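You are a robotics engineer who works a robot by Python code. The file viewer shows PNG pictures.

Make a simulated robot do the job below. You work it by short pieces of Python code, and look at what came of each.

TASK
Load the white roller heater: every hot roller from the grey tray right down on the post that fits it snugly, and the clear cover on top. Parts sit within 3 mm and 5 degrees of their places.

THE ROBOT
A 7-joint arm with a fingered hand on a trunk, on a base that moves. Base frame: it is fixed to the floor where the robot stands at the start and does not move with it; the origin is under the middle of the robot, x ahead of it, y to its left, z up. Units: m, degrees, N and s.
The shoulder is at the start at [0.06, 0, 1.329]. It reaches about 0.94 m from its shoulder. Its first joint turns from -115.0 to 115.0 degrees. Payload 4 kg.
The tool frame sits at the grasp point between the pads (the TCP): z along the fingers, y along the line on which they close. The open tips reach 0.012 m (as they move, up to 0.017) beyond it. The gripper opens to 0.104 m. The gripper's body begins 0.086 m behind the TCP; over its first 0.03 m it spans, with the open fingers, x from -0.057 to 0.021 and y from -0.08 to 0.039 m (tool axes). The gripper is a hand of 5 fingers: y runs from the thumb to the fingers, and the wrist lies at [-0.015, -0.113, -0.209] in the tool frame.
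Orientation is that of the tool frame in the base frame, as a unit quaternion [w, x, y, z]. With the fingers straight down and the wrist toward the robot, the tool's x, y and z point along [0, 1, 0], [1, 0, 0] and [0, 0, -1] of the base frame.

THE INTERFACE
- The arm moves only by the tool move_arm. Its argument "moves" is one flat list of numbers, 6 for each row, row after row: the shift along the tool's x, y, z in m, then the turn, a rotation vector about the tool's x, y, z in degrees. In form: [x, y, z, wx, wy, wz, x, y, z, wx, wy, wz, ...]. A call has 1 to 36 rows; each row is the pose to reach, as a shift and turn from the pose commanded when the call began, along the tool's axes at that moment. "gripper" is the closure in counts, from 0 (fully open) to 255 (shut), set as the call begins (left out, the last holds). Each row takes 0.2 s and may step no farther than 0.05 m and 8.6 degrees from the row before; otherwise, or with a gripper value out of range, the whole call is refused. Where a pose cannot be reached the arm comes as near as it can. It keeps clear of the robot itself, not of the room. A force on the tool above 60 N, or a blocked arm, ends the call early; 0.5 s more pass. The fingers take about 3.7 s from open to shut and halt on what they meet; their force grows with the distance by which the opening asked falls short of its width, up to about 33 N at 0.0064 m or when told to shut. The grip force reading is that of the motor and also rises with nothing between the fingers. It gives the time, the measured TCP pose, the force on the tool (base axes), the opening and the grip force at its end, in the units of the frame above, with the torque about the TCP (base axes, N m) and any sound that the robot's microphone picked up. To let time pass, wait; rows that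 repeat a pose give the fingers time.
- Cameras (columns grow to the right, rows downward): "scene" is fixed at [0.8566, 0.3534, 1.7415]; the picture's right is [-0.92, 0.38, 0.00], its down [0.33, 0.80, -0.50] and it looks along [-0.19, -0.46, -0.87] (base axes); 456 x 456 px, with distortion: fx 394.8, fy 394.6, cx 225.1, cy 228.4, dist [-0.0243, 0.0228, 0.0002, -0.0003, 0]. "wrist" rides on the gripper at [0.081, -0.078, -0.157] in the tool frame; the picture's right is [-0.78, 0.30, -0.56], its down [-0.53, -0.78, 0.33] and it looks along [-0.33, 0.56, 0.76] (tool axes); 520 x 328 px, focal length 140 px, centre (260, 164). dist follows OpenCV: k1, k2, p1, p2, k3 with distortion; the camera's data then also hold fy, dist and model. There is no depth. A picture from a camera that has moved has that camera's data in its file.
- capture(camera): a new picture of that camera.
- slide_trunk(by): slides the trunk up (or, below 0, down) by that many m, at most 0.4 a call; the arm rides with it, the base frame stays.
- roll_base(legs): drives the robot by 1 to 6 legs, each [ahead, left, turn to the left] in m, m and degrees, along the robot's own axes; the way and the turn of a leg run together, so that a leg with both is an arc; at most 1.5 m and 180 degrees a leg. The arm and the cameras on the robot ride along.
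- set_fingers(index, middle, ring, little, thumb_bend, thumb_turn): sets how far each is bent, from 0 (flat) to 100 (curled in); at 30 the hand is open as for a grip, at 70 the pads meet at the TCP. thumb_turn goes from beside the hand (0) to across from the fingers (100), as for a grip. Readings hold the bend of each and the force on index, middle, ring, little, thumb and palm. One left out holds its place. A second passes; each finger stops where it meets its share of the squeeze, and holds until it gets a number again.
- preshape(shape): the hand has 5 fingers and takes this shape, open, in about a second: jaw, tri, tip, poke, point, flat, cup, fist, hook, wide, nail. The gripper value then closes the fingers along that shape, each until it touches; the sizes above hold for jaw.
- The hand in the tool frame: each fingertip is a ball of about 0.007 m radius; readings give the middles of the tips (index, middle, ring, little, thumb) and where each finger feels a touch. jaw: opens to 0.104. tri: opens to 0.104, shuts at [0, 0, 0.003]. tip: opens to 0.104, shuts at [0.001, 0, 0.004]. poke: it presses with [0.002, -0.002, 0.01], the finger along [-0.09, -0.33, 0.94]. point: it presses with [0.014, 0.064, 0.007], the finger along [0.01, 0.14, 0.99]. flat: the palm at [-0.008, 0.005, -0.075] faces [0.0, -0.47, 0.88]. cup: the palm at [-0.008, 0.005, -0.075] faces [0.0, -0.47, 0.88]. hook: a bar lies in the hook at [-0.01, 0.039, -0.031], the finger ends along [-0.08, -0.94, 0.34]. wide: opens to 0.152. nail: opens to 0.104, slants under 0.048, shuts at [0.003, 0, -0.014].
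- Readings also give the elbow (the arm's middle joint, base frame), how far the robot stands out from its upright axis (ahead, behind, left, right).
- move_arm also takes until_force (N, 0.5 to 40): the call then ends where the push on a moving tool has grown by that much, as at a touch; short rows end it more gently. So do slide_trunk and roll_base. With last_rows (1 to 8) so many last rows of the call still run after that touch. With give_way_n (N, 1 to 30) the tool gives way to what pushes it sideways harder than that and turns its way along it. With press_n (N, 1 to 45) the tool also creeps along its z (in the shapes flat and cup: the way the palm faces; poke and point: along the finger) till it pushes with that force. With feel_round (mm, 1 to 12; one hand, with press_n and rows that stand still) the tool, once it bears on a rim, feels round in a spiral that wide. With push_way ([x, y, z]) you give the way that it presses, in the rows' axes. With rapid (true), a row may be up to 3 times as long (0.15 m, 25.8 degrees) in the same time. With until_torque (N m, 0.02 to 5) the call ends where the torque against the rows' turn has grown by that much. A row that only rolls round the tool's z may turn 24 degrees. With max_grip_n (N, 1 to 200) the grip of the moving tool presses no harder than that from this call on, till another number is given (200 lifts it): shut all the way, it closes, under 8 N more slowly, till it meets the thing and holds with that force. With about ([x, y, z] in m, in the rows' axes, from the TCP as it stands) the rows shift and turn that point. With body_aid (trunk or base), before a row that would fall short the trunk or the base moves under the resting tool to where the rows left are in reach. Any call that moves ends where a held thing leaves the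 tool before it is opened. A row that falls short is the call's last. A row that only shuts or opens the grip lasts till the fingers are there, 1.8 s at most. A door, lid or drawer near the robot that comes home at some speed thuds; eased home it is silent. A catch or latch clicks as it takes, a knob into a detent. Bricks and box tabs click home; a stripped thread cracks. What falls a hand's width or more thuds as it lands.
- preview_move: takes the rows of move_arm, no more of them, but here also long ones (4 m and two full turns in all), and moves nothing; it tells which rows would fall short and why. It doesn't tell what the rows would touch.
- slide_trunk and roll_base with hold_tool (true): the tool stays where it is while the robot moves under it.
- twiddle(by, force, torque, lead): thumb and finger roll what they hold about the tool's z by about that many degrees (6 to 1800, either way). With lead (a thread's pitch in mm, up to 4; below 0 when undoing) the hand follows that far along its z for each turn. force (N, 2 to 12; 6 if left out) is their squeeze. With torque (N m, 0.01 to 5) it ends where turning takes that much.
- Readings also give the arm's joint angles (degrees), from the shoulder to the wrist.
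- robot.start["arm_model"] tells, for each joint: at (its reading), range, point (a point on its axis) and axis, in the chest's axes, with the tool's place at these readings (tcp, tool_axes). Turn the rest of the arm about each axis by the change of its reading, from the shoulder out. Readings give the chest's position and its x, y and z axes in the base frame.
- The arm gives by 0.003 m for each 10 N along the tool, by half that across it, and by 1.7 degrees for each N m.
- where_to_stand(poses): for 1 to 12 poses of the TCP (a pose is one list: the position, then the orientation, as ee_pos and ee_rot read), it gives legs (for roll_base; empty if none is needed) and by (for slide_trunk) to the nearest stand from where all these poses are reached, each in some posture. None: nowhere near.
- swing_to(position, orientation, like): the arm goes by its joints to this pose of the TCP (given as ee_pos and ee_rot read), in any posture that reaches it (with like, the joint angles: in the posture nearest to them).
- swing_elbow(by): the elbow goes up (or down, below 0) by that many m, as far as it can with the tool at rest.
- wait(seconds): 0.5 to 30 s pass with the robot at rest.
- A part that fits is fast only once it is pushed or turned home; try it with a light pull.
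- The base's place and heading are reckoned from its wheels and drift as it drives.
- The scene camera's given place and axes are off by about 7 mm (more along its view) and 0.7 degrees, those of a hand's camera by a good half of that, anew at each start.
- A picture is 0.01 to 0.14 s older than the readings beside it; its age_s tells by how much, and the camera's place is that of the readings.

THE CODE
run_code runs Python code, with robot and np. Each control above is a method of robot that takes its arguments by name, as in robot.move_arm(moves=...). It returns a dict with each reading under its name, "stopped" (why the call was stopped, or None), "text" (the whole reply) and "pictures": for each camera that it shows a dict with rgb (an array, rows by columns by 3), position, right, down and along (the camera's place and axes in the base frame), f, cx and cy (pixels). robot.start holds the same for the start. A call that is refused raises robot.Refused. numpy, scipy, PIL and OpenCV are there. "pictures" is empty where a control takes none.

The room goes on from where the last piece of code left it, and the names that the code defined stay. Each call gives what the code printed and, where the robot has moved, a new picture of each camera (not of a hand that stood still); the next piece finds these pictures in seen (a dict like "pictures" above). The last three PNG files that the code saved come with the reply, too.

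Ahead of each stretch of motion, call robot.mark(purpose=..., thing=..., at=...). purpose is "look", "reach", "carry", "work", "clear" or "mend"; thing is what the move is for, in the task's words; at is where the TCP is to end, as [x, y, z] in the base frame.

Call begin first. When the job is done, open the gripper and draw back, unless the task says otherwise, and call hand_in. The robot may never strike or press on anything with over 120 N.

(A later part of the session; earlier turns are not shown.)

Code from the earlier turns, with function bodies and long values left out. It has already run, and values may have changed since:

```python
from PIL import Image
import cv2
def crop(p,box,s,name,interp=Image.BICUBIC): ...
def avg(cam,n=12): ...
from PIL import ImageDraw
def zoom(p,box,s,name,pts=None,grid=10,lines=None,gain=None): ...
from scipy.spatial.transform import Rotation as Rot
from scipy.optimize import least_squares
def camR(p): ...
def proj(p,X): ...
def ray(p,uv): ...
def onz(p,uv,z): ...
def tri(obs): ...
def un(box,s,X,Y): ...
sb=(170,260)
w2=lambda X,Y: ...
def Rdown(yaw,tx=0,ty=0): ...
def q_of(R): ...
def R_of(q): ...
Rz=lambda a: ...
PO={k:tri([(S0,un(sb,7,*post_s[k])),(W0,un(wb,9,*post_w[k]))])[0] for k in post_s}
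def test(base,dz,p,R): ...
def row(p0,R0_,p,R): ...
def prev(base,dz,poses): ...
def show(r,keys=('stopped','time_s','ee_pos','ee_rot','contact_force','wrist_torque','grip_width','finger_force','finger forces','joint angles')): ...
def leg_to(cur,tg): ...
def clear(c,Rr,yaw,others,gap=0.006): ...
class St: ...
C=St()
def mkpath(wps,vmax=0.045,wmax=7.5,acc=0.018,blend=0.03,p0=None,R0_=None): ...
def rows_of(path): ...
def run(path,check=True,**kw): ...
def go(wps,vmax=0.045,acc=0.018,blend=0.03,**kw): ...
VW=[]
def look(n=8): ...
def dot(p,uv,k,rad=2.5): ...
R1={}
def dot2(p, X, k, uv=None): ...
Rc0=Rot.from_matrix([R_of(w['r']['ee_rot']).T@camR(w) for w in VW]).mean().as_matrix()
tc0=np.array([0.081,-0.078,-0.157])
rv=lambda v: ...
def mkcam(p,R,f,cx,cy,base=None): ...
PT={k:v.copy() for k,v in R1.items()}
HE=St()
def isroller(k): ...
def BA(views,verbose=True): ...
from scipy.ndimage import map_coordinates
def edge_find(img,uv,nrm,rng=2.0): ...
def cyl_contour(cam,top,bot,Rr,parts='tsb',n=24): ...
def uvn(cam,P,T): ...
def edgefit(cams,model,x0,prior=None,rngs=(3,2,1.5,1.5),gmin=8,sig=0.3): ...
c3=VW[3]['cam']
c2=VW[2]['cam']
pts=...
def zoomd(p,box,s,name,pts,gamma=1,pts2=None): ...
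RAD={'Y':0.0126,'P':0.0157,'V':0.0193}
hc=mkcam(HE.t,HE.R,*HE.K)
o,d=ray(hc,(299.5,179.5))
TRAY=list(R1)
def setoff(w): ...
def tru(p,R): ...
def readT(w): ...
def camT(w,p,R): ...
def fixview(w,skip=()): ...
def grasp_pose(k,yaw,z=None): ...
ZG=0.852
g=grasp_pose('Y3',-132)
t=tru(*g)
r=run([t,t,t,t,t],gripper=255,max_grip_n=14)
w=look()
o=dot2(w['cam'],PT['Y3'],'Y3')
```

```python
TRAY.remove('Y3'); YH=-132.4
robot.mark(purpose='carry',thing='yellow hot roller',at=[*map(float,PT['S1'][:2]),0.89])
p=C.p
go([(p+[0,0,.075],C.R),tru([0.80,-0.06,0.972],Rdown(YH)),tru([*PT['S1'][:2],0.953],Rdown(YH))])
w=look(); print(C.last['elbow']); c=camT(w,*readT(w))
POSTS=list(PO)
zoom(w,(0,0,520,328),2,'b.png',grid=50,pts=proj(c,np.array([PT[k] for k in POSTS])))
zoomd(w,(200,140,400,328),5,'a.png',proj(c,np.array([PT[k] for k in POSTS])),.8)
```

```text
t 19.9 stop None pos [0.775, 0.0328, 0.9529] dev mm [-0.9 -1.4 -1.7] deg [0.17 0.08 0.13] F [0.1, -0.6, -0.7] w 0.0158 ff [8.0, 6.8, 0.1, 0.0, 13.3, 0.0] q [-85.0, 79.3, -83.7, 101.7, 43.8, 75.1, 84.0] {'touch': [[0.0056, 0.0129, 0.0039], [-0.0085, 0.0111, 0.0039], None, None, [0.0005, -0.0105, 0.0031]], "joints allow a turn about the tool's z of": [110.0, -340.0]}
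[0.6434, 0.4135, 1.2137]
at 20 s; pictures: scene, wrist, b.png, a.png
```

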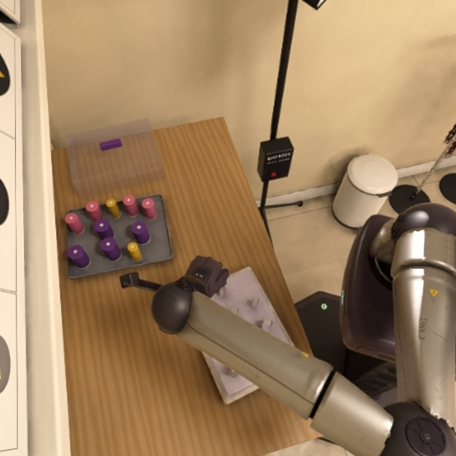

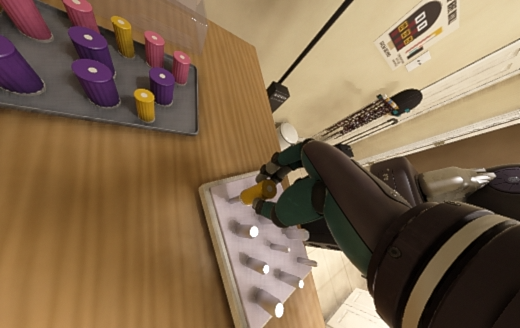

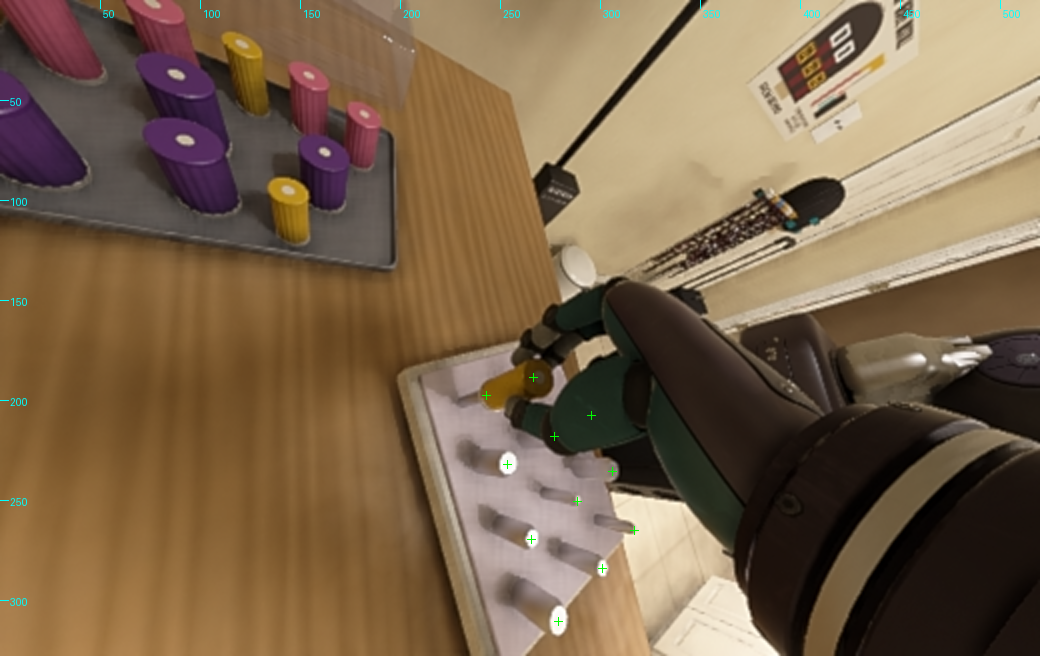

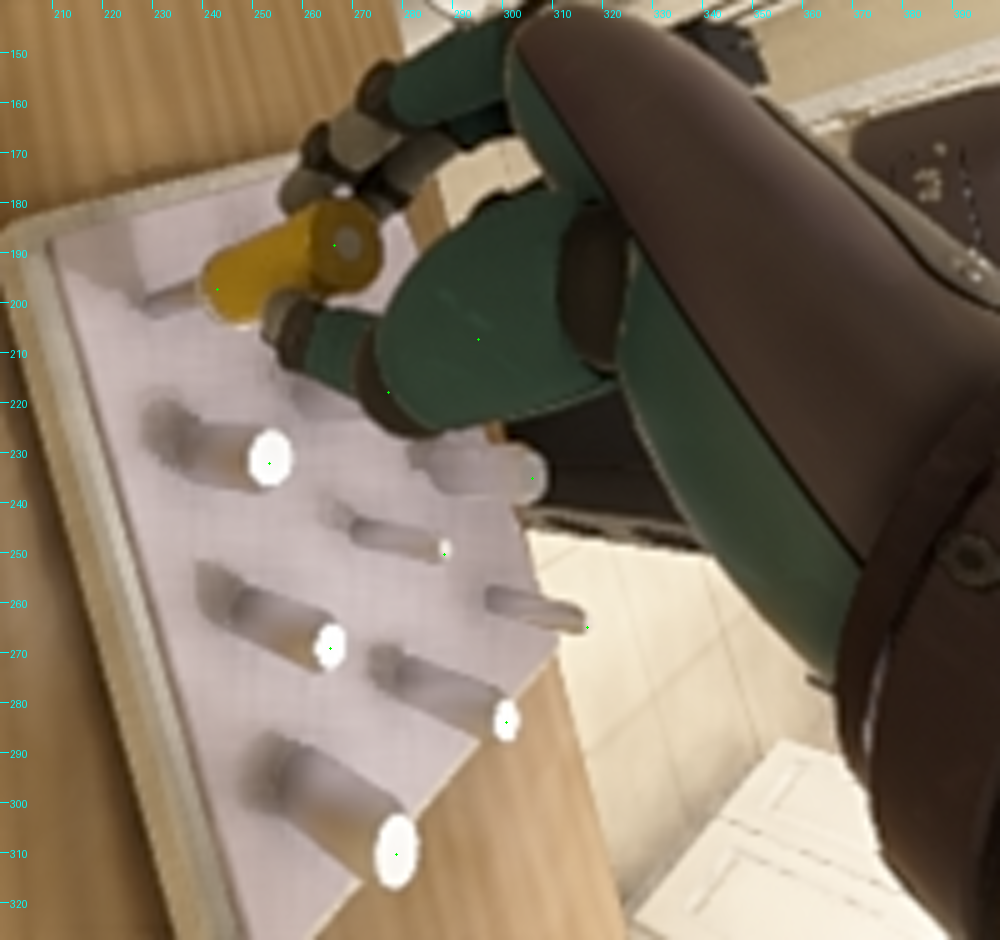

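```python
fixview(w)
def circ(c,r_,n=20):
    th=np.linspace(0,2*np.pi,n,endpoint=False); return np.array(c)+r_*np.c_[np.cos(th),np.sin(th),0*th],np.c_[-np.sin(th),np.cos(th),0*th]
RT={'S':0.003,'M':0.0053,'L':0.0078}
def posttop(c,k,verbose=False,rngs=(2,1.5,1.2,1.2)):
    model=lambda c,x:circ([x[0],x[1],PT[k][2]],x[2])
    x,ob,s=edgefit([c],model,[*PT[k][:2],RT[k[0]]],rngs=rngs)
    if verbose: print(k,((x[:2]-PT[k][:2])*1e3).round(1),'r',(x[2]*1e3).round(1),'w',ob[0][2].mean().round(2),np.sqrt(np.mean(s.fun**2)).round(2))
    return proj(c,[x[0],x[1],PT[k][2]]),x,ob[0][2].mean(),np.sqrt(np.mean(s.fun**2))
for k in ['L1','M3','L4','M4','S2']: w['obs'][k]=posttop(w['cam'],k,True)[0]
for k in ['L1','L2','M2','M1']: VW[1]['obs'][k]=posttop(VW[1]['cam'],k,True)[0]
BA(VW[1:])
GI={'S1':(1,0),'M1':(0,0),'L1':(1,1),'L2':(0,1),'M2':(-1,1),'M3':(1,2),'S2':(0,2),'L3':(-1,2),'L4':(1,3),'M4':(0,3),'S3':(-1,3)}
def gridpt(x,k): return x[:2]+(Rz(x[2])@[GI[k][0]*x[3],(GI[k][1]-1.5)*x[4],0])[:2]
s=least_squares(lambda x:np.concatenate([gridpt(x,k)-PT[k][:2] for k in GI])/0.0003,[.72,.115,2.6,.055,.056],loss='soft_l1'); print(s.x)
for k,e in zip(GI,s.fun.reshape(-1,2)*.3): print(k,PT[k],e.round(2))
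GX=s.x
zoomd(w,(220,165,285,215),15,'a.png',None,1)
```

```text
fix [0.5 0.6 0.3] [-0.03 -0.04 -0.  ] {'V4': 0.04, 'V1': 0.09, 'Y2': 0.07, 'Y1': 0.07, 'V2': 0.05, 'P3': 0.11, 'P4': 0.04} off [ 0.1  0.1 -1.2] [0.16 0.01 0.17]
L1 [-0.6 -0.7] r 7.9 w 1.0 0.43
M3 [-0.1 -0. ] r 5.5 w 1.0 0.52
L4 [-0.1  0.1] r 7.9 w 1.0 0.51
M4 [ 0.2 -0. ] r 5.6 w 1.0 0.59
S2 [-0.8 -0.8] r 2.6 w 1.0 0.4
L1 [ 0.3 -0. ] r 7.6 w 0.8 0.86
L2 [0.3 0.2] r 7.6 w 0.71 0.74
M2 [ 0. -0.] r 5.1 w 1.0 0.41
M1 [ 0.1 -0.3] r 5.3 w 0.63 1.1
he [2.9437 0.9128 4.196 ] [0.7215 0.6577 1.0532] [ 0.3088 -0.4838 -0.2642] (np.float64(140.18643583865466), np.float64(259.3969664923361), np.float64(163.56575123811464)) z [0.8661 0.8963] [0.0009 0.001 ]
scene [ 0.0155 -0.0039 -0.0027] [0.2425 0.6111 0.6034]
tips 3 0.356 0.71
scene 22 0.116 0.46
0 16 0.111 0.36
1 11 0.035 0.08
2 11 0.053 0.16
3 10 0.031 0.06
4 9 0.04 0.1
5 12 0.069 0.22
fit-read [ 0.  -0.1  0.1] [-0.09 -0.08 -0.11] fit-cam [ 0.2 -0.7  0.8] fit-cmd [ 0.  -1.5  0.2] [-0.18  0.14  0.33]
fit-read [ 0.7 -0.1  0. ] [ 0.03  0.05 -0.03] fit-cam [-2.1 -0.7  0.6] fit-cmd [0.3 0.  0.4] [0.02 0.39 0.02]
fit-read [-0.3  0.6 -1.6] [-0.   -0.06  0.16] fit-cam [ 0.8 -0.   0.1] fit-cmd [-1.3 -1.3  0.1] [-0.16  0.49  0.07]
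fit-read [-0.6 -0.8 -0. ] [ 0.05 -0.07  0.13] fit-cam [0.3 0.1 0.3] fit-cmd [ 0.3 -1.  -1. ] [-0.02  0.38  0.11]
fit-read [-0.2  0.7 -0.9] [-0.01  0.07  0.02] fit-cam [ 0.3 -0.1  0.7] fit-cmd [-0.  -0.6 -1.4] [0.12 0.24 0.19]
fit-read [0.7 1.1 0.6] [-0.02 -0.05  0.04] fit-cam [-0.5 -1.1  0.1] fit-cmd [-0.2 -0.3 -1.1] [0.15 0.03 0.17]
[0.7184 0.1147 2.3226 0.0541 0.0561]
S1 [0.7749 0.0329 0.8963] [ 0.95 -0.16]
M1 [0.7225 0.0304 0.8963] [-0.71  0.13]
L1 [0.7737 0.0889 0.8963] [-0.16 -0.02]
L2 [0.7196 0.0867 0.8963] [-0.07 -0.04]
M2 [0.6653 0.0844 0.8963] [0.13 0.09]
M3 [0.7713 0.1448 0.8963] [-0.02  0.09]
S2 [0.7174 0.1427 0.8963] [-0.12  0.08]
L3 [0.6629 0.1407 0.8963] [ 0.28 -0.17]
L4 [0.7691 0.201  0.8963] [-0.02  0.01]
M4 [0.7146 0.1988 0.8963] [0.39 0.04]
S3 [0.6612 0.1967 0.8963] [-0.31 -0.08]
at 20 s; pictures: a.png
```

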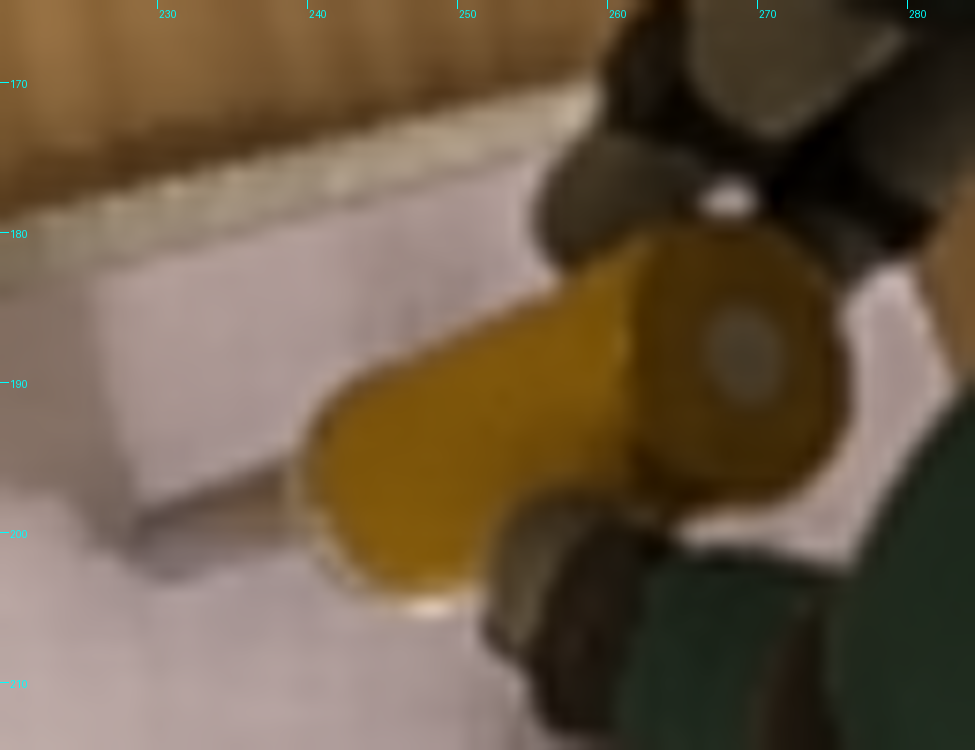

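```python
for k in GI: PT[k][:2]=gridpt(GX,k)
hc=mkcam(HE.t,HE.R,*HE.K)
def zprof(c,k,zs):
    v=c['position']-PT[k]; a0=np.arctan2(v[1],v[0]); out=[]
    for z in zs:
        th=a0+np.linspace(-.5,.5,15); P=np.c_[PT[k][0]+RAD[k[0]]*np.cos(th),PT[k][1]+RAD[k[0]]*np.sin(th),z+0*th]; uv=proj(c,P)
        out.append([map_coordinates(c['f32'][...,j],[uv[:,1],uv[:,0]],order=1).mean() for j in range(3)])
    return np.array(out)
zs=np.arange(0.800,0.8165,0.001); print((zs*1000).round().astype(int))
for vi,k in [(6,'V3'),(6,'V4'),(6,'Y2'),(6,'P1'),(2,'V3'),(2,'Y1'),(4,'P1'),(4,'Y1'),(5,'Y3')]:
    pr=zprof(VW[vi]['cam'],k,zs); print(vi,k); print(pr.T.round().astype(int))
zoomd(VW[6],(0,50,170,135),6,'a.png',None,1)
```

```text
[800 801 802 803 804 805 806 807 808 809 810 811 812 813 814 815 816]
6 V3
[[ 80  79  79  82  88  94  98 101  97  80  58  44  41  42  44  45  47]
 [ 75  74  74  76  82  87  89  92  87  69  45  30  25  25  26  26  27]
 [ 72  70  69  70  75  79  82  86  85  72  55  45  45  48  51  53  55]]
6 V4
[[75 76 77 79 82 87 91 93 91 81 66 53 45 40 39 41 44]
 [70 70 71 72 76 79 83 84 81 70 55 40 31 25 23 24 26]
 [65 65 66 67 70 74 78 80 80 72 60 49 44 42 42 46 49]]
6 Y2
[[61 64 68 72 79 85 92 95 97 97 96 94 93 92 93 95 98]
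 [56 58 61 65 70 75 80 83 82 81 78 75 72 70 70 70 72]
 [50 52 54 57 60 63 65 64 60 54 47 40 33 27 23 21 19]]
6 P1
[[ 82  80  80  83  89  95  99 102  99  92  88  89  92  96  98 100 102]
 [ 75  73  72  75  81  86  87  85  76  60  49  43  43  44  44  45  46]
 [ 70  68  67  69  74  78  79  79  72  60  53  50  52  53  55  56  57]]
2 V3
[[ 91  92  94 100 106 112 115 116 108  92  75  63  56  50  50  52  55]
 [ 84  85  87  92  97 102 105 105  96  79  61  47  38  32  30  31  32]
 [ 79  79  81  85  90  96 100 102  96  82  69  60  55  53  54  58  62]]
2 Y1
[[ 86  87  89  92  95  98 101 102 102 100  99  97  96  96  98  99 101]
 [ 78  79  80  82  84  86  88  88  86  83  80  77  75  74  74  75  76]
 [ 71  71  71  72  72  72  71  68  63  56  49  42  36  32  28  26  25]]
4 P1
[[ 75  75  75  79  88  94  97 104 108  98  90  90  93  96  97  98  99]
 [ 69  68  69  73  80  85  86  89  86  67  50  43  43  43  43  44  44]
 [ 65  64  64  67  73  77  78  82  82  67  54  51  52  54  54  55  55]]
4 Y1
[[74 72 72 72 74 76 79 82 83 80 77 75 75 77 79 81 83]
 [62 61 61 62 63 65 67 69 68 64 59 56 55 55 57 58 59]
 [67 65 63 62 61 60 59 57 52 43 33 25 19 16 15 14 14]]
5 Y3
[[81 80 79 77 77 77 75 73 70 67 63 58 53 51 50 50 51]
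 [63 62 61 60 60 60 59 56 54 50 46 40 35 33 32 31 32]
 [33 33 33 33 34 35 34 32 30 26 22 17 12  8  6  5  5]]
at 20 s; pictures: a.png
```

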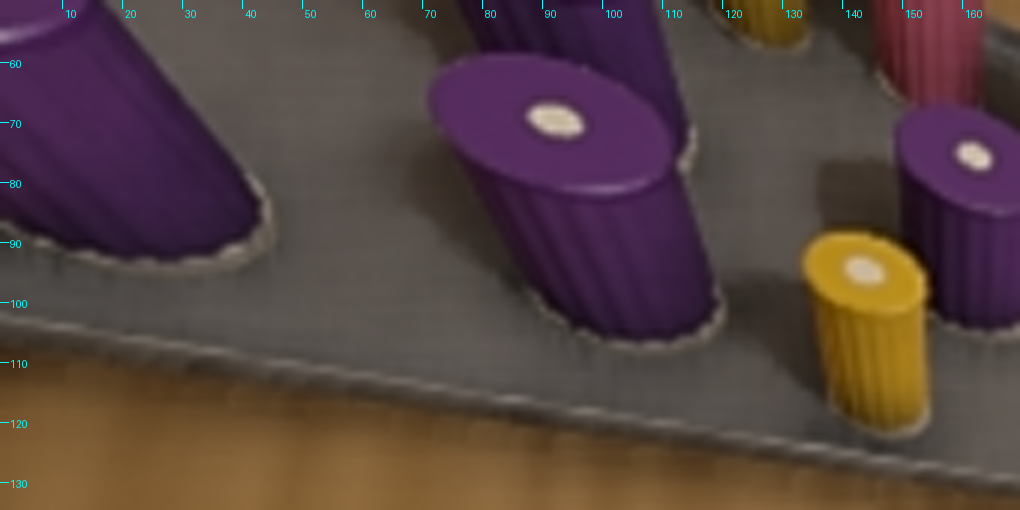

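```python
ZD=PT['Y3'][2]
def inhand(w,k,zt,x0=None,name='a.png',post=None):
    a=w['f32']; ch=a[...,2:3] if k[0]=='Y' else a[...,1:2]
    h=mkcam(HE.t,HE.R,*HE.K,base={'f32':ch}); h3=dict(h,f32=a); Rr=RAD[k[0]]
    tips=np.array(w['r']['fingertips']); th=tips[4]
    occ=[(tips[0],.0095),(tips[1],.0095),(tips[0]+[0,.006,-.012],.010),(tips[1]+[0,.006,-.012],.010),(tips[1]+[0,.01,-.024],.010),(tips[0]+[0,.01,-.024],.010)]+[(th+np.array([0,-.45,-.9])*s,.0098) for s in np.arange(0,.041,.005)]
    ou=np.array([proj(h,o[0]) for o in occ]); orad=np.array([o[1]*140/((o[0]-HE.t)@HE.R[:,2]) for o in occ])
    def ends(x): 
        top=np.array([x[0],x[1],zt+x[4]]); ax=np.array([x[2]-x[0],x[3]-x[1],.061]); ax/=np.linalg.norm(ax); return top,ax
    def model(c,x):
        top,ax=ends(x); P,T,L=cyl_contour(c,top+ax*.0006,top+ax*.057,Rr); uv=proj(c,P)
        m=(np.linalg.norm(uv[:,None]-ou[None],axis=-1)>orad).all(1)
        m&=~((L=='t')&(((P-top)[:,:2]@(HE.t-top)[:2])>0))
        m&=(uv[:,0]-276)+(uv[:,1]-200)*.55<-1
        return P,T,m
    x=np.zeros(5) if x0 is None else x0
    d=dot2(h3,ends(x)[0],k)
    def prior(x): return np.r_[x[4]/0.0004,x[:4]/0.005,([] if d is None else np.tile((proj(h,ends(x)[0])-d)/0.3,6))]
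    x,ob,s=edgefit([h],model,x,prior,gmin=10)
    top,ax=ends(x); bot=top+ax*.061; P,T,m=model(h,x)
    print('in hand top',(top*1e3).round(1),'bot',(bot*1e3).round(1),'tilt',np.degrees(ax[:2]).round(1),'rms',np.sqrt(np.mean(s.fun**2)).round(2),'dot',d is not None)
    p2=None
    if post is not None: p2=proj(w['cam'],np.concatenate([cyl_contour(w['cam'],PT[post],PT[post]-[0,0,.051],RT[post[0]]+.002,'sb',12)[0]]+[circ(PT[j],RT[j[0]],10)[0] for j in FREE if j!=post]+[[[*PT[j][:2],ZTOP]] for j in GI if j not in FREE]))
    if name: zoomd(w,(195,140,315,260),8,name,proj(h,P[m]),.8,p2)
    return bot,ax
FREE=list(GI); ZTOP=0.906
zt=(VW[5]['T'][1].T@(PT['Y3']-VW[5]['T'][0]))[2]
inhand(VW[5],'Y3',zt,name=None)
bot,ax=inhand(w,'Y3',zt,post='S1'); setoff(w)
p,R=w['T']; print('bottom - post',(p+R@bot-PT['S1'])*1e3,'axis',np.degrees((R@ax)[:2]))
```

```text
in hand top [  0.7   0.7 -14.2] bot [ 0.6  1.6 46.8] tilt [-0.1  0.9] rms 1.22 dot True
in hand top [-3.7  4.9 -7.6] bot [-3.1  2.2 53.3] tilt [ 0.6 -2.5] rms 1.77 dot True
bottom - post [-3.8334  1.6236  3.8939] axis [2.2697 1.4829]
at 20 s; pictures: a.png
```

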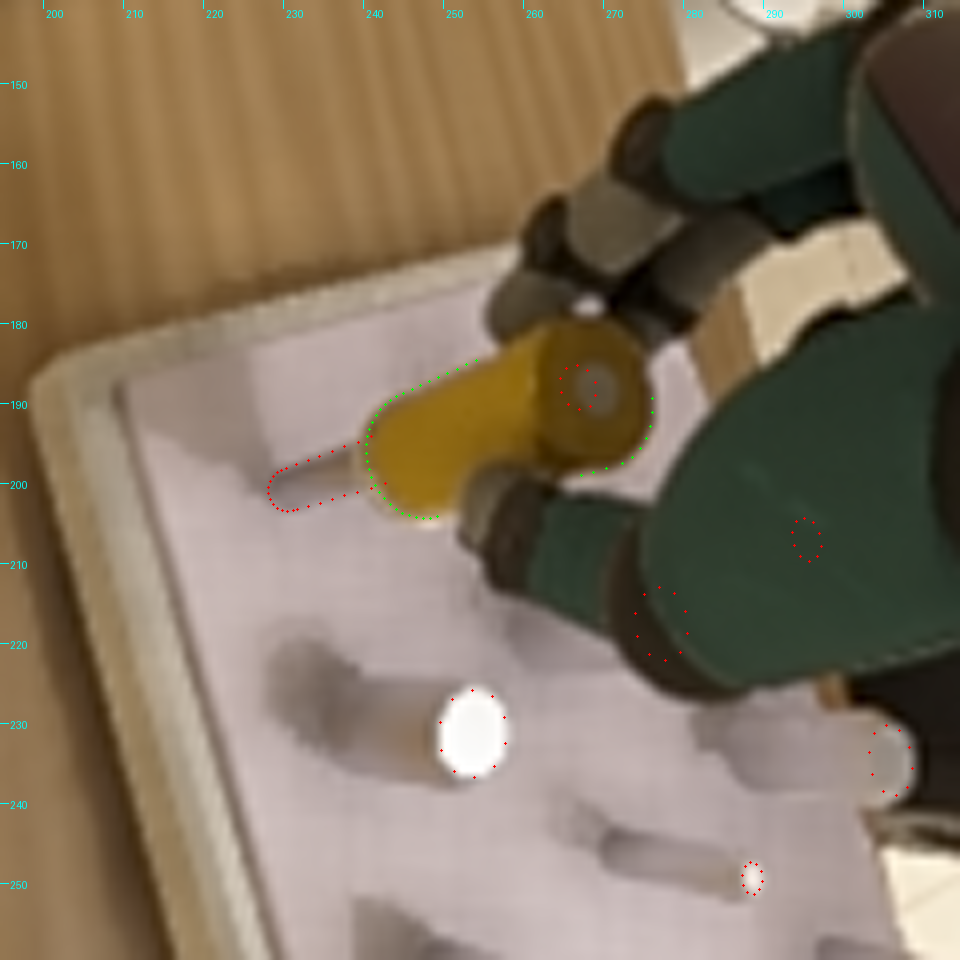

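```python
def inhand(w,k,zt,x0=None,name='a.png',post=None):
    a=w['f32']; ch=a[...,2:3] if k[0]=='Y' else a[...,1:2]
    h=mkcam(HE.t,HE.R,*HE.K,base={'f32':ch}); h3=dict(h,f32=a); Rr=RAD[k[0]]
    tips=np.array(w['r']['fingertips']); th=tips[4]
    occ=[(tips[0],.0095),(tips[1],.0095),(tips[0]+[0,.006,-.012],.010),(tips[1]+[0,.006,-.012],.010),(tips[1]+[0,.01,-.024],.010),(tips[0]+[0,.01,-.024],.010)]+[(th+np.array([0,-.45,-.9])*s,.0098) for s in np.arange(0,.041,.005)]
    ou=np.array([proj(h,o[0]) for o in occ]); orad=np.array([o[1]*140/((o[0]-HE.t)@HE.R[:,2]) for o in occ])
    def ends(x): 
        top=np.array([x[0],x[1],zt]); ax=np.array([x[2]-x[0],x[3]-x[1],.061]); ax/=np.linalg.norm(ax); return top,ax
    def model(c,x):
        top,ax=ends(x); P,T,L=cyl_contour(c,top+ax*.0006,top+ax*.057,Rr+x[4]); uv=proj(c,P)
        m=(np.linalg.norm(uv[:,None]-ou[None],axis=-1)>orad).all(1)
        m&=~((L=='t')&(((P-top)[:,:2]@(HE.t-top)[:2])>0))
        m&=(uv[:,0]-276)+(uv[:,1]-200)*.55<-1
        return P,T,m
    x=np.zeros(5) if x0 is None else x0
    d=dot2(h3,ends(x)[0],k)
    def prior(x): return np.r_[np.tile(x[4]/0.0008,4),x[:4]/0.005,([] if d is None else np.tile((proj(h,ends(x)[0])-d)/0.3,10))]
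    x,ob,s=edgefit([h],model,x,prior,gmin=10)
    top,ax=ends(x); bot=top+ax*.061; P,T,m=model(h,x)
    print('in hand top',(top*1e3).round(1),'bot',(bot*1e3).round(1),'tilt',np.degrees(ax[:2]).round(1),'dr',round(x[4]*1e3,1),'rms',np.sqrt(np.mean(s.fun**2)).round(2),'dot',d is not None)
    p2=None
    if post is not None: p2=proj(w['cam'],np.concatenate([cyl_contour(w['cam'],PT[post],PT[post]-[0,0,.051],RT[post[0]]+.002,'sb',12)[0]]+[circ(PT[j],RT[j[0]],10)[0] for j in FREE if j!=post]+[[[*PT[j][:2],ZTOP]] for j in GI if j not in FREE]))
    if name: zoomd(w,(195,140,315,260),7,name,proj(h,P[m]),.8,p2)
    return bot,ax
inhand(VW[4],'Y3',-0.0135,name=None); print(VW[4]['T'][1].T@(PT['Y3']-[0,0,.061]-VW[4]['T'][0]))
inhand(VW[5],'Y3',zt,name=None)
bot,ax=inhand(w,'Y3',zt,post='S1'); setoff(w)
p,R=w['T']; print('bottom - post',(p+R@bot-PT['S1'])*1e3,'axis',np.degrees((R@ax)[:2]))
```

```text
in hand top [ -1.3   1.8 -13.5] bot [-0.3  2.3 47.5] tilt [1.  0.5] dr -1.0 rms 0.92 dot True
[-0.0014  0.0021  0.0477]
in hand top [  0.6   0.6 -14.3] bot [-0.2  0.8 46.7] tilt [-0.7  0.2] dr -0.8 rms 0.88 dot True
in hand top [  0.4   1.1 -14.3] bot [-0.1 -0.4 46.7] tilt [-0.4 -1.4] dr -0.6 rms 0.64 dot True
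bottom - post [ 0.177   1.5661 10.5376] axis [0.8537 1.3855]
at 20 s; pictures: a.png
```

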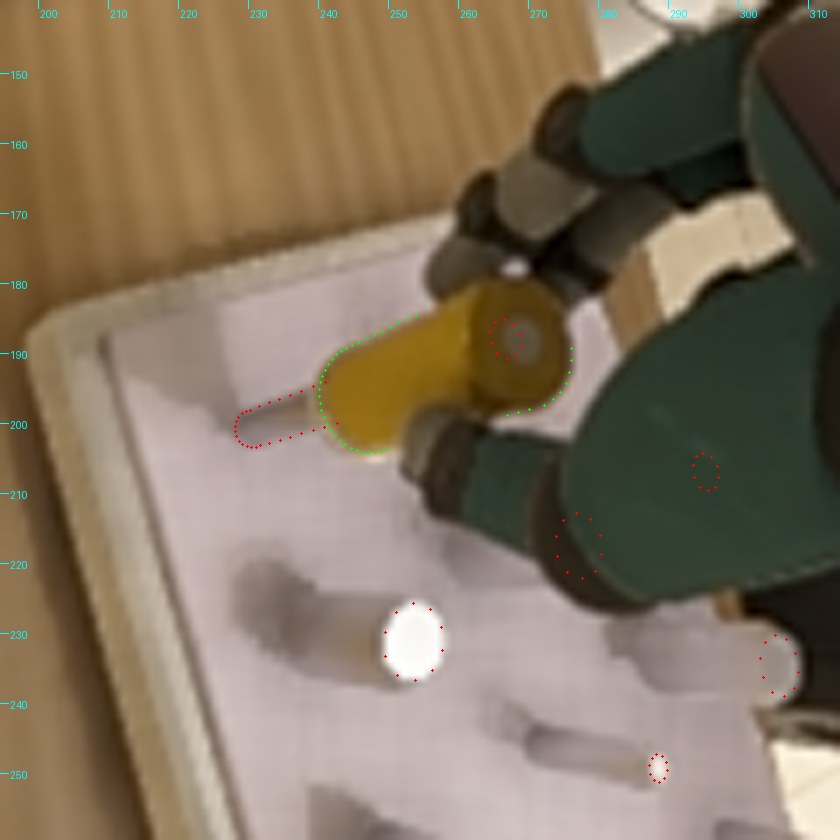

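```python
ZDECK=0.845
def align(ax,R,frac=1.0):
    a=R@ax; v=np.cross(a,[0,0,-1.]); return rv(v*frac)@R
def insert(post,bot,ax,yaw=None,frac=.75,force=5,zend=None):
    R=align(ax,Rdown(YH if yaw is None else yaw),frac); zt_=PT[post][2]; zend=ZDECK-0.002 if zend is None else zend
    zs=[zt_+.006,zt_+.0035,zt_+.001,zt_-.0015,zt_-.004,zt_-.008]+list(np.linspace(zt_-.013,zend+.009,7))+[zend+.006,zend+.0036,zend+.0016,zend]
    path=[]
    for z in zs:
        dep=max(0,zt_-z)*.5; q=bot-ax*dep
        path.append(tru(np.r_[PT[post][:2],z+dep]-R@q,R))
    r=run(path,until_force=force)
    print('bottom z',(np.array(r['ee_pos'])+R_of(r['ee_rot'])@bot)[2].round(4)); return r
r=insert('S1',bot,ax); print(r['text'])
w=look(); fixview(w); b2,a2=inhand(w,'Y3',zt,post='S1'); p,R=w['T']; print('bottom - post',(p+R@b2-PT['S1'])*1e3)
```

```text
t 24.0 stop stopped in row 17: the force on the tool changed by as much as was asked; the commanded pose now lies on the row's line, as far along as the tool got pos [0.7771, 0.0343, 0.8955] dev mm [0.7 0.6 4.7] deg [-0.13  0.04  0.23] F [-0.2, 0.2, 0.3] w 0.0153 ff [7.4, 7.0, 0.1, 0.1, 13.3, 0.0] q [-84.3, 85.0, -78.1, 100.5, 47.9, 71.3, 87.6] {'touch': [[0.0059, 0.0119, 0.0033], [-0.0076, 0.0111, 0.0039], None, None, [0.0009, -0.0122, 0.0033]], "joints allow a turn about the tool's z of": [110.0, -150.0], 'stopped in row 17': "the force on the tool changed by as much as was asked; the commanded pose now lies on the row's line, as far along as the tool got"}
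bottom z 0.8488
time_s: 24.0
ee_pos: [0.7771, 0.0343, 0.8955]
ee_rot: [0.012, 0.932, -0.361, 0.0]
contact_force: [-0.2, 0.2, 0.3]
wrist_torque: [-0.04, -0.02, 0.03]
grip_width: 0.0153
finger_force: 14.5
shape: tri
bend: [63.0, 64.0, 100.0, 100.0, 64.0, 100.0]
finger forces: [7.4, 7.0, 0.1, 0.1, 13.3, 0.0]
fingertips: [[0.0092, 0.0149, 0.0039], [-0.0102, 0.0145, 0.0044], [-0.0253, -0.0038, -0.0665], [-0.0373, -0.0051, -0.0699], [0.0, -0.0164, 0.0029]]
touch: [[0.0059, 0.0119, 0.0033], [-0.0076, 0.0111, 0.0039], -, -, [0.0009, -0.0122, 0.0033]]
joint angles: [-84.3, 85.0, -78.1, 100.5, 47.9, 71.3, 87.6]
elbow: [0.6503, 0.4132, 1.1782]
joints allow a turn about the tool's z of: [110.0, -150.0]
trunk travel left (down, up): [-0.729, 0.261]
robot x, y, heading: [0.3503, 0.2145, -40.7]
stands out: [0.467, 0.276, 0.415, 0.276]
chest position: [0.3561, 0.213, 1.1492]
chest axes: [[0.7594, -0.6506, -0.0008], [0.6506, 0.7594, -0.0021], [0.002, 0.0011, 1.0]]
stopped in row 17: the force on the tool changed by as much as was asked; the commanded pose now lies on the row's line, as far along as the tool got
fix [-0.5 -0.9  0.7] [-0.04 -0.01 -0.05] {'V4': 0.03, 'Y2': 0.01, 'V2': 0.07, 'P4': 0.02} off [-0.3 -1.1 -0. ] [-0.15  0.06  0.16]
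in hand top [ -0.3   1.  -14.3] bot [ 2.6 -3.4 46.5] tilt [ 2.8 -4.1] dr -0.8 rms 0.57 dot True
bottom - post [  4.7578   0.1405 -47.2661]
at 24 s; pictures: scene, wrist, a.png
```

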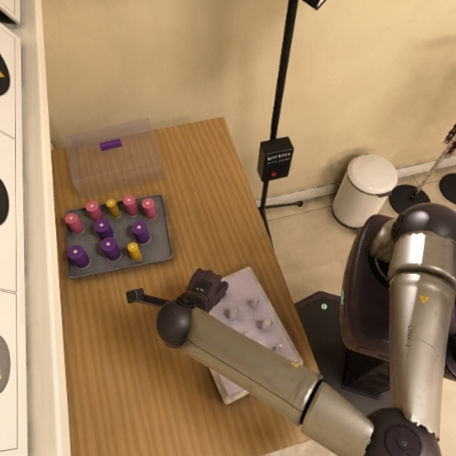

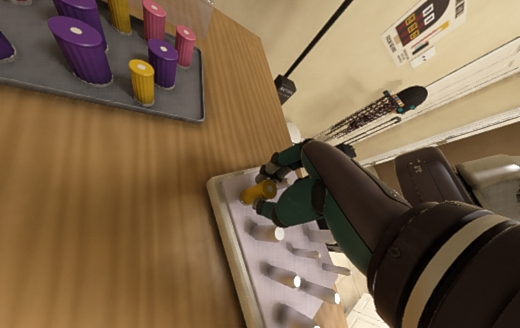

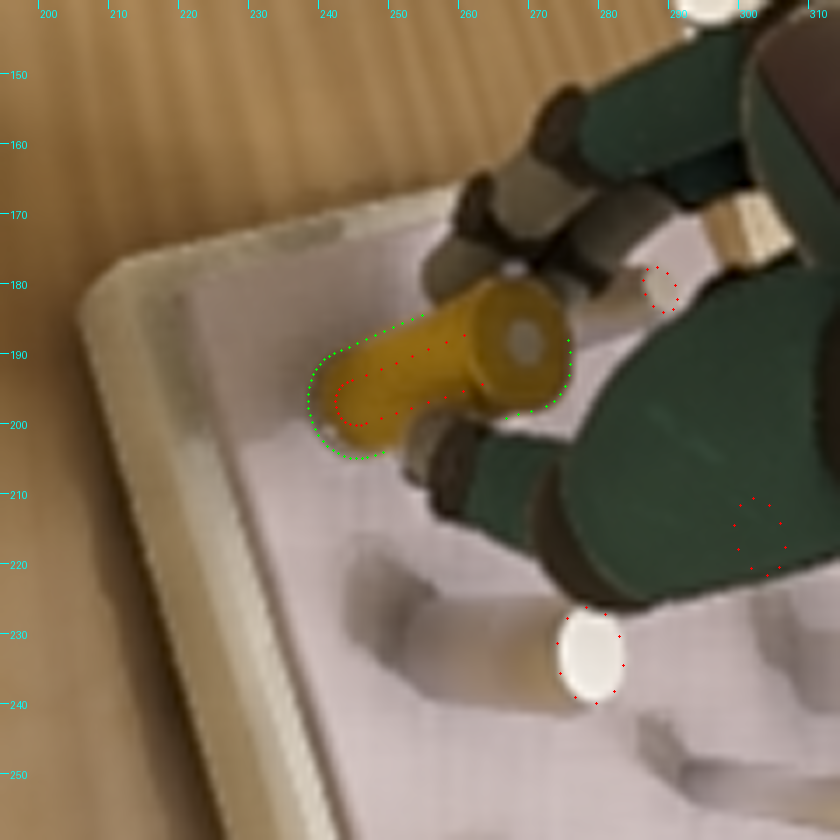

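```python
def heat2w(x,u,v,z): return np.r_[x[:2],0]+Rz(x[2])@[u,v,z]
def rect_top(c,z,ctr,yaw,ext=(.125,.16),s=3000):
    us=np.arange(-ext[0],ext[0],1/s); vs=np.arange(ext[1],-ext[1],-1/s); U,V=np.meshgrid(us,vs)
    X=np.stack([U,V,0*U],-1)@Rz(yaw).T+[ctr[0],ctr[1],z]; uv=proj(c,X).astype(np.float32)
    uv[((X-c['position'])@c['along'])<0.01]=-10
    return np.clip(cv2.remap(c['f32'].astype(np.float32),uv[...,0],uv[...,1],cv2.INTER_CUBIC),0,255)
cs=[VW[i]['cam'] for i in (1,2,3,6,7)]
print('deck corner +-',tri([(cs[0],un((0,105),5,798,85)),(cs[1],w2(281,516)),(cs[2],w2(566,603)),(cs[3],un((195,140),8,125,385)),(cs[4],un((195,140),7,190,293)),(HE.sc,un(sb,7,104,270))]))
print('deck corner --',tri([(cs[0],un((0,105),5,927,514)),(HE.sc,un(sb,7,550,66))]))
ims=[rect_top(c,0.848,GX[:2],GX[2],s=1600) for c in [HE.sc]+cs]
Image.fromarray(np.vstack([np.hstack(ims[:3]),np.hstack(ims[3:])]).astype(np.uint8)).save('a.png')
```

```text
deck corner +- (array([ 0.8079, -0.001 ,  0.8442]), [array([-0.0393,  0.7441]), array([ 0.1876, -0.1391]), array([0.8542, 1.0168]), array([-0.3872,  0.1451]), array([-0.8068, -0.05  ]), array([-0.0516, -0.4046])])
deck corner -- (array([ 0.637 , -0.0091,  0.8451]), [array([ 0.0114, -0.0151]), array([0.0106, 0.0054])])
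at 24 s; pictures: a.png
```

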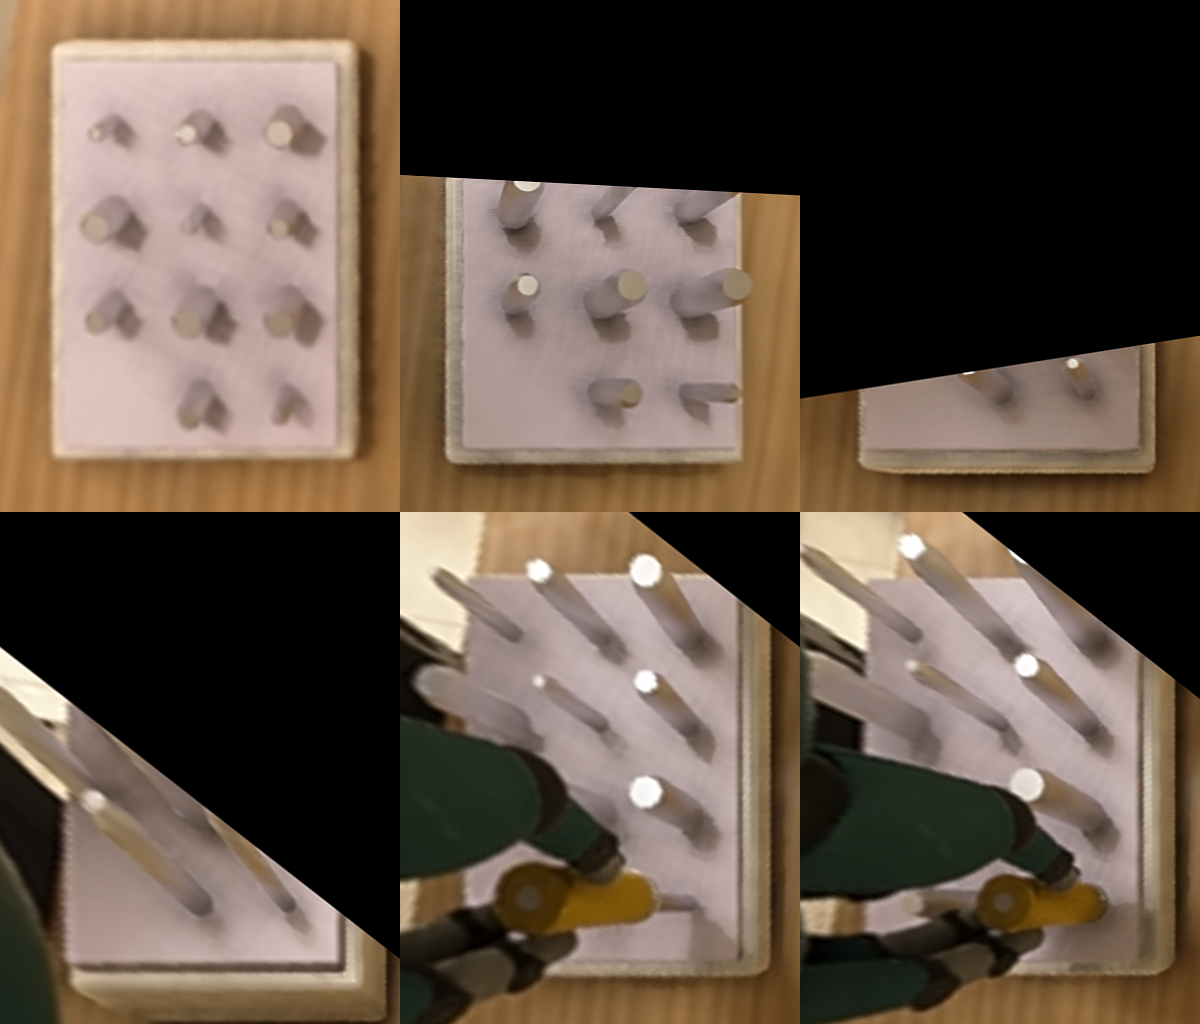

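```python
ZDECK=0.846
OPEN={'Y':150,'P':136,'V':120}
def bestyaws(k):
    print(k,{y:int(1000*min(.099,clear(PT[k],RAD[k[0]],y,[(PT[o],RAD[o[0]]) for o in TRAY if o!=k],gap=0.009))) for y in range(-150,1,10)})
bestyaws('P4')
NAME={'Y':'yellow hot roller','P':'pink hot roller','V':'purple hot roller'}
def release(k,post,g):
    robot.mark(purpose='clear',thing=NAME[k[0]],at=[float(C.p[0]),float(C.p[1]),0.94])
    FREE.remove(post); p,R=C.p.copy(),C.R.copy()
    return run([(p,R),(p+[0,0,.006],R),(p+[0,0,.02],R),(p+[0,0,.036],R),(p+[0,0,.045],R)],gripper=g)
release('Y3','S1',OPEN['P']); w=look(); fixview(w); wa=w
zoomd(w,(195,140,315,260),7,'a.png',proj(w['cam'],cyl_contour(w['cam'],[*PT['S1'][:2],ZDECK+.0604],[*PT['S1'][:2],ZDECK],RAD['Y'])[0]),.8)
o=dot2(w['cam'],np.r_[PT['S1'][:2],0.907],'Y'); print(onz(w['cam'],o,0.907)-PT['S1'])
```

```text
P4 {-150: 16, -140: 11, -130: 9, -120: 9, -110: 11, -100: 15, -90: 10, -80: 3, -70: -2, -60: -8, -50: -12, -40: -11, -30: -10, -20: -12, -10: -9, 0: -4}
t 26.4 stop None pos [0.7757, 0.0336, 0.9401] dev mm [-1.4 -0.7 -0.4] deg [-0.23  0.08  0.23] F [-0.2, 0.7, 0.7] w 0.0486 ff [0.0, 0.0, 0.0, 0.1, 0.0, 0.0] q [-85.1, 80.8, -82.0, 101.1, 43.7, 74.1, 86.2] {"joints allow a turn about the tool's z of": [110.0, -340.0]}
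fix [ 0.2 -0.  -0.3] [ 0.03  0.01 -0.04] {'V4': 0.04, 'V1': 0.04, 'Y2': 0.11, 'Y1': 0.12, 'V2': 0.04, 'P3': 0.06, 'P4': 0.09} off [-0.7 -0.6 -1.1] [-0.19  0.09  0.19]
[-0.0014  0.0003  0.0107]
at 26 s; pictures: scene, wrist, a.png
```

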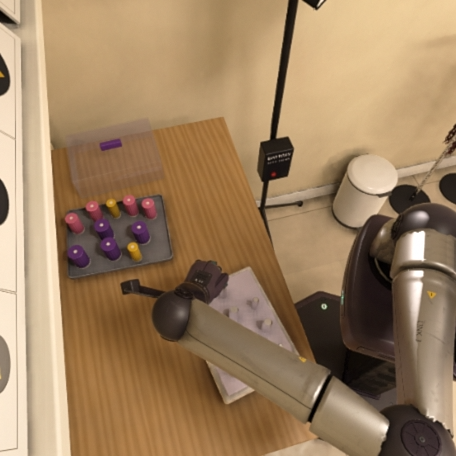

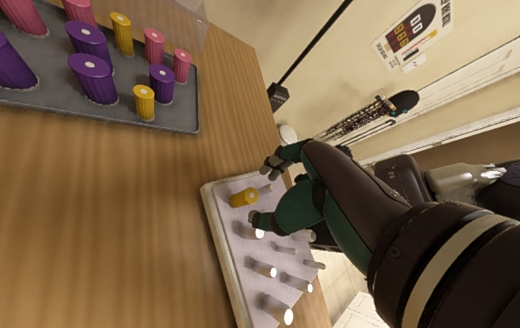

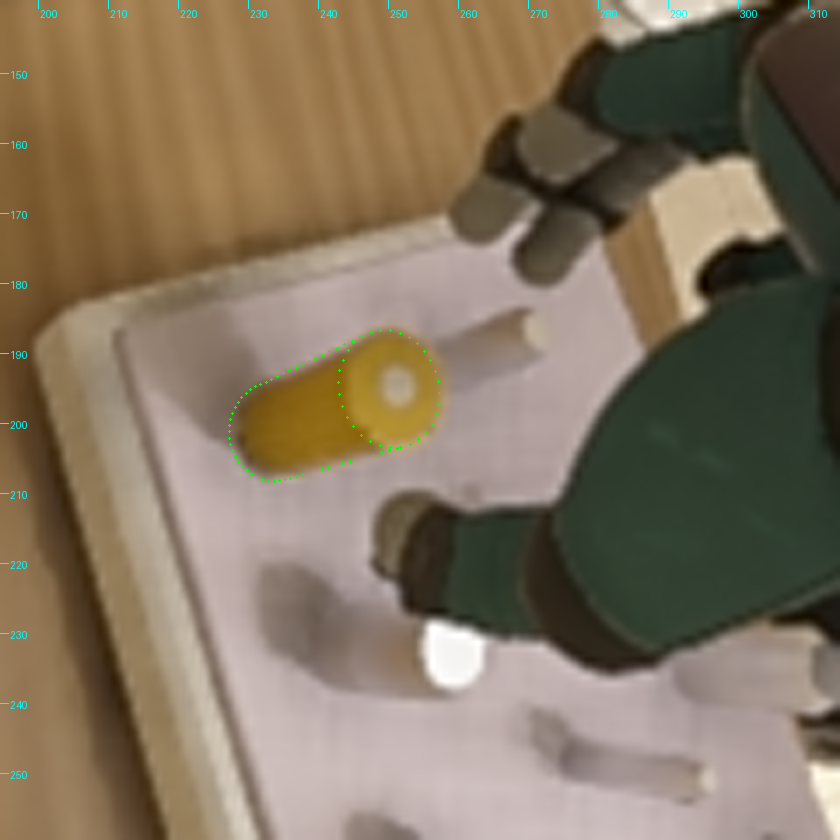

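```python
def reach(k,yaw,via=()):
    g=grasp_pose(k,yaw); robot.mark(purpose='reach',thing=NAME[k[0]],at=[float(v) for v in g[0]])
    p1=mkpath(list(via)+[tru(g[0]+[0,0,.06],g[1]),tru(g[0]+[0,0,.003],g[1])],blend=0.022,acc=0.013)
    run(p1); w=look(); fixview(w)
    print('elbow',C.last['elbow'],'roller in tool',(w['T'][1].T@(PT[k]-w['T'][0])*1e3).round(1)); return w
def grip(k,yaw,F=14):
    w=VW[-1]; g=grasp_pose(k,yaw)
    if k in w['obs']: g=(g[0]+(onz(w['cam'],w['obs'][k],PT[k][2])-PT[k]),g[1])
    t=tru(*g); run([t]*5,gripper=255,max_grip_n=F)
    w=look(); fixview(w,skip=[k]); q=w['T'][1].T@(PT[k]-w['T'][0]); print('roller in tool',(q*1e3).round(1),C.last['fingertips'])
    C.zt=q[2]; inhand(w,k,C.zt,name='b.png'); ff=C.last['finger forces']
    assert min(ff[0],ff[1],ff[4])>1.0,'weak grip'
    TRAY.remove(k)
w=reach('P4',-132,via=[tru([0.785,-0.05,0.945],Rdown(-132))])
S=avg('scene',6); S=dict(HE.sc,f32=S['f32'])
zoomd(S,(170,260,310,410),6,'a.png',proj(S,[[*PT['S1'][:2],.907]]))
```

```text
t 29.2 stop None pos [0.8076, -0.2832, 0.8548] dev mm [-1.4 -2.4 -1.3] deg [-0.09  0.05  0.14] F [0.2, 0.2, -1.7] w 0.0486 ff [0.1, 0.1, 0.0, 0.0, 0.1, 0.0] q [-33.3, 90.6, -75.6, 61.9, 47.0, 63.8, 76.3] {"joints allow a turn about the tool's z of": [50.0, -210.0]}
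fix [ 0.6 -0.9  0.4] [0.01 0.02 0.03] {'V1': 0.07, 'P2': 0.08, 'Y1': 0.11, 'V2': 0.04, 'P3': 0.02, 'P4': 0.74} off [-0.4 -3.3 -0.4] [-0.05  0.12  0.16]
elbow [0.7465, 0.1313, 1.1467] roller in tool [ -2.   -1.4 -10.5]
at 29 s; pictures: scene, wrist, a.png
```

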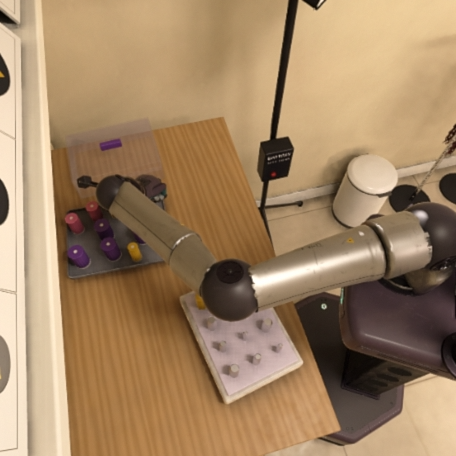

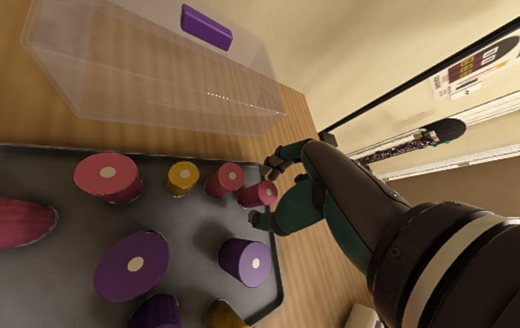

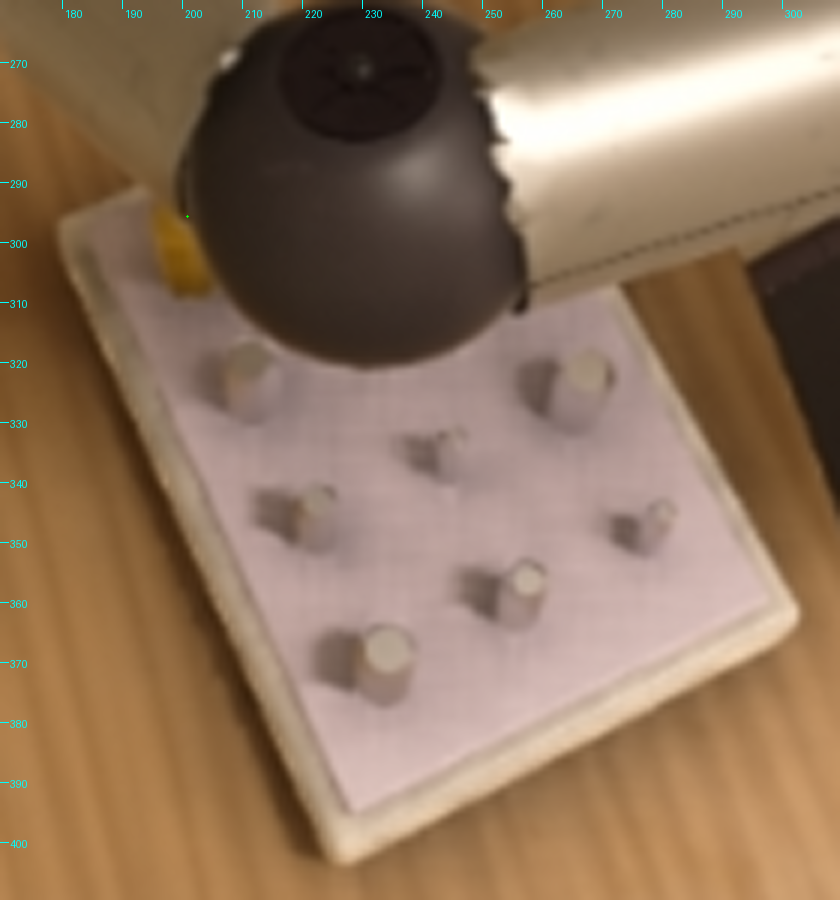

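```python
print((onz(w['cam'],w['obs']['P4'],ZD)-PT['P4'])*1e3)
inhand(w,'P4',-0.0105,name='b.png')
zoomd(w,(230,160,295,225),12,'a.png',[w['obs']['P4']],1,[proj(w['cam'],PT['P4'])])
```

```text
[0.4529 0.8509 0.    ]
in hand top [ -2.2  -2.1 -10.5] bot [-1.6 -0.4 50.5] tilt [0.6 1.6] dr -0.4 rms 0.72 dot True
at 29 s; pictures: b.png, a.png
```

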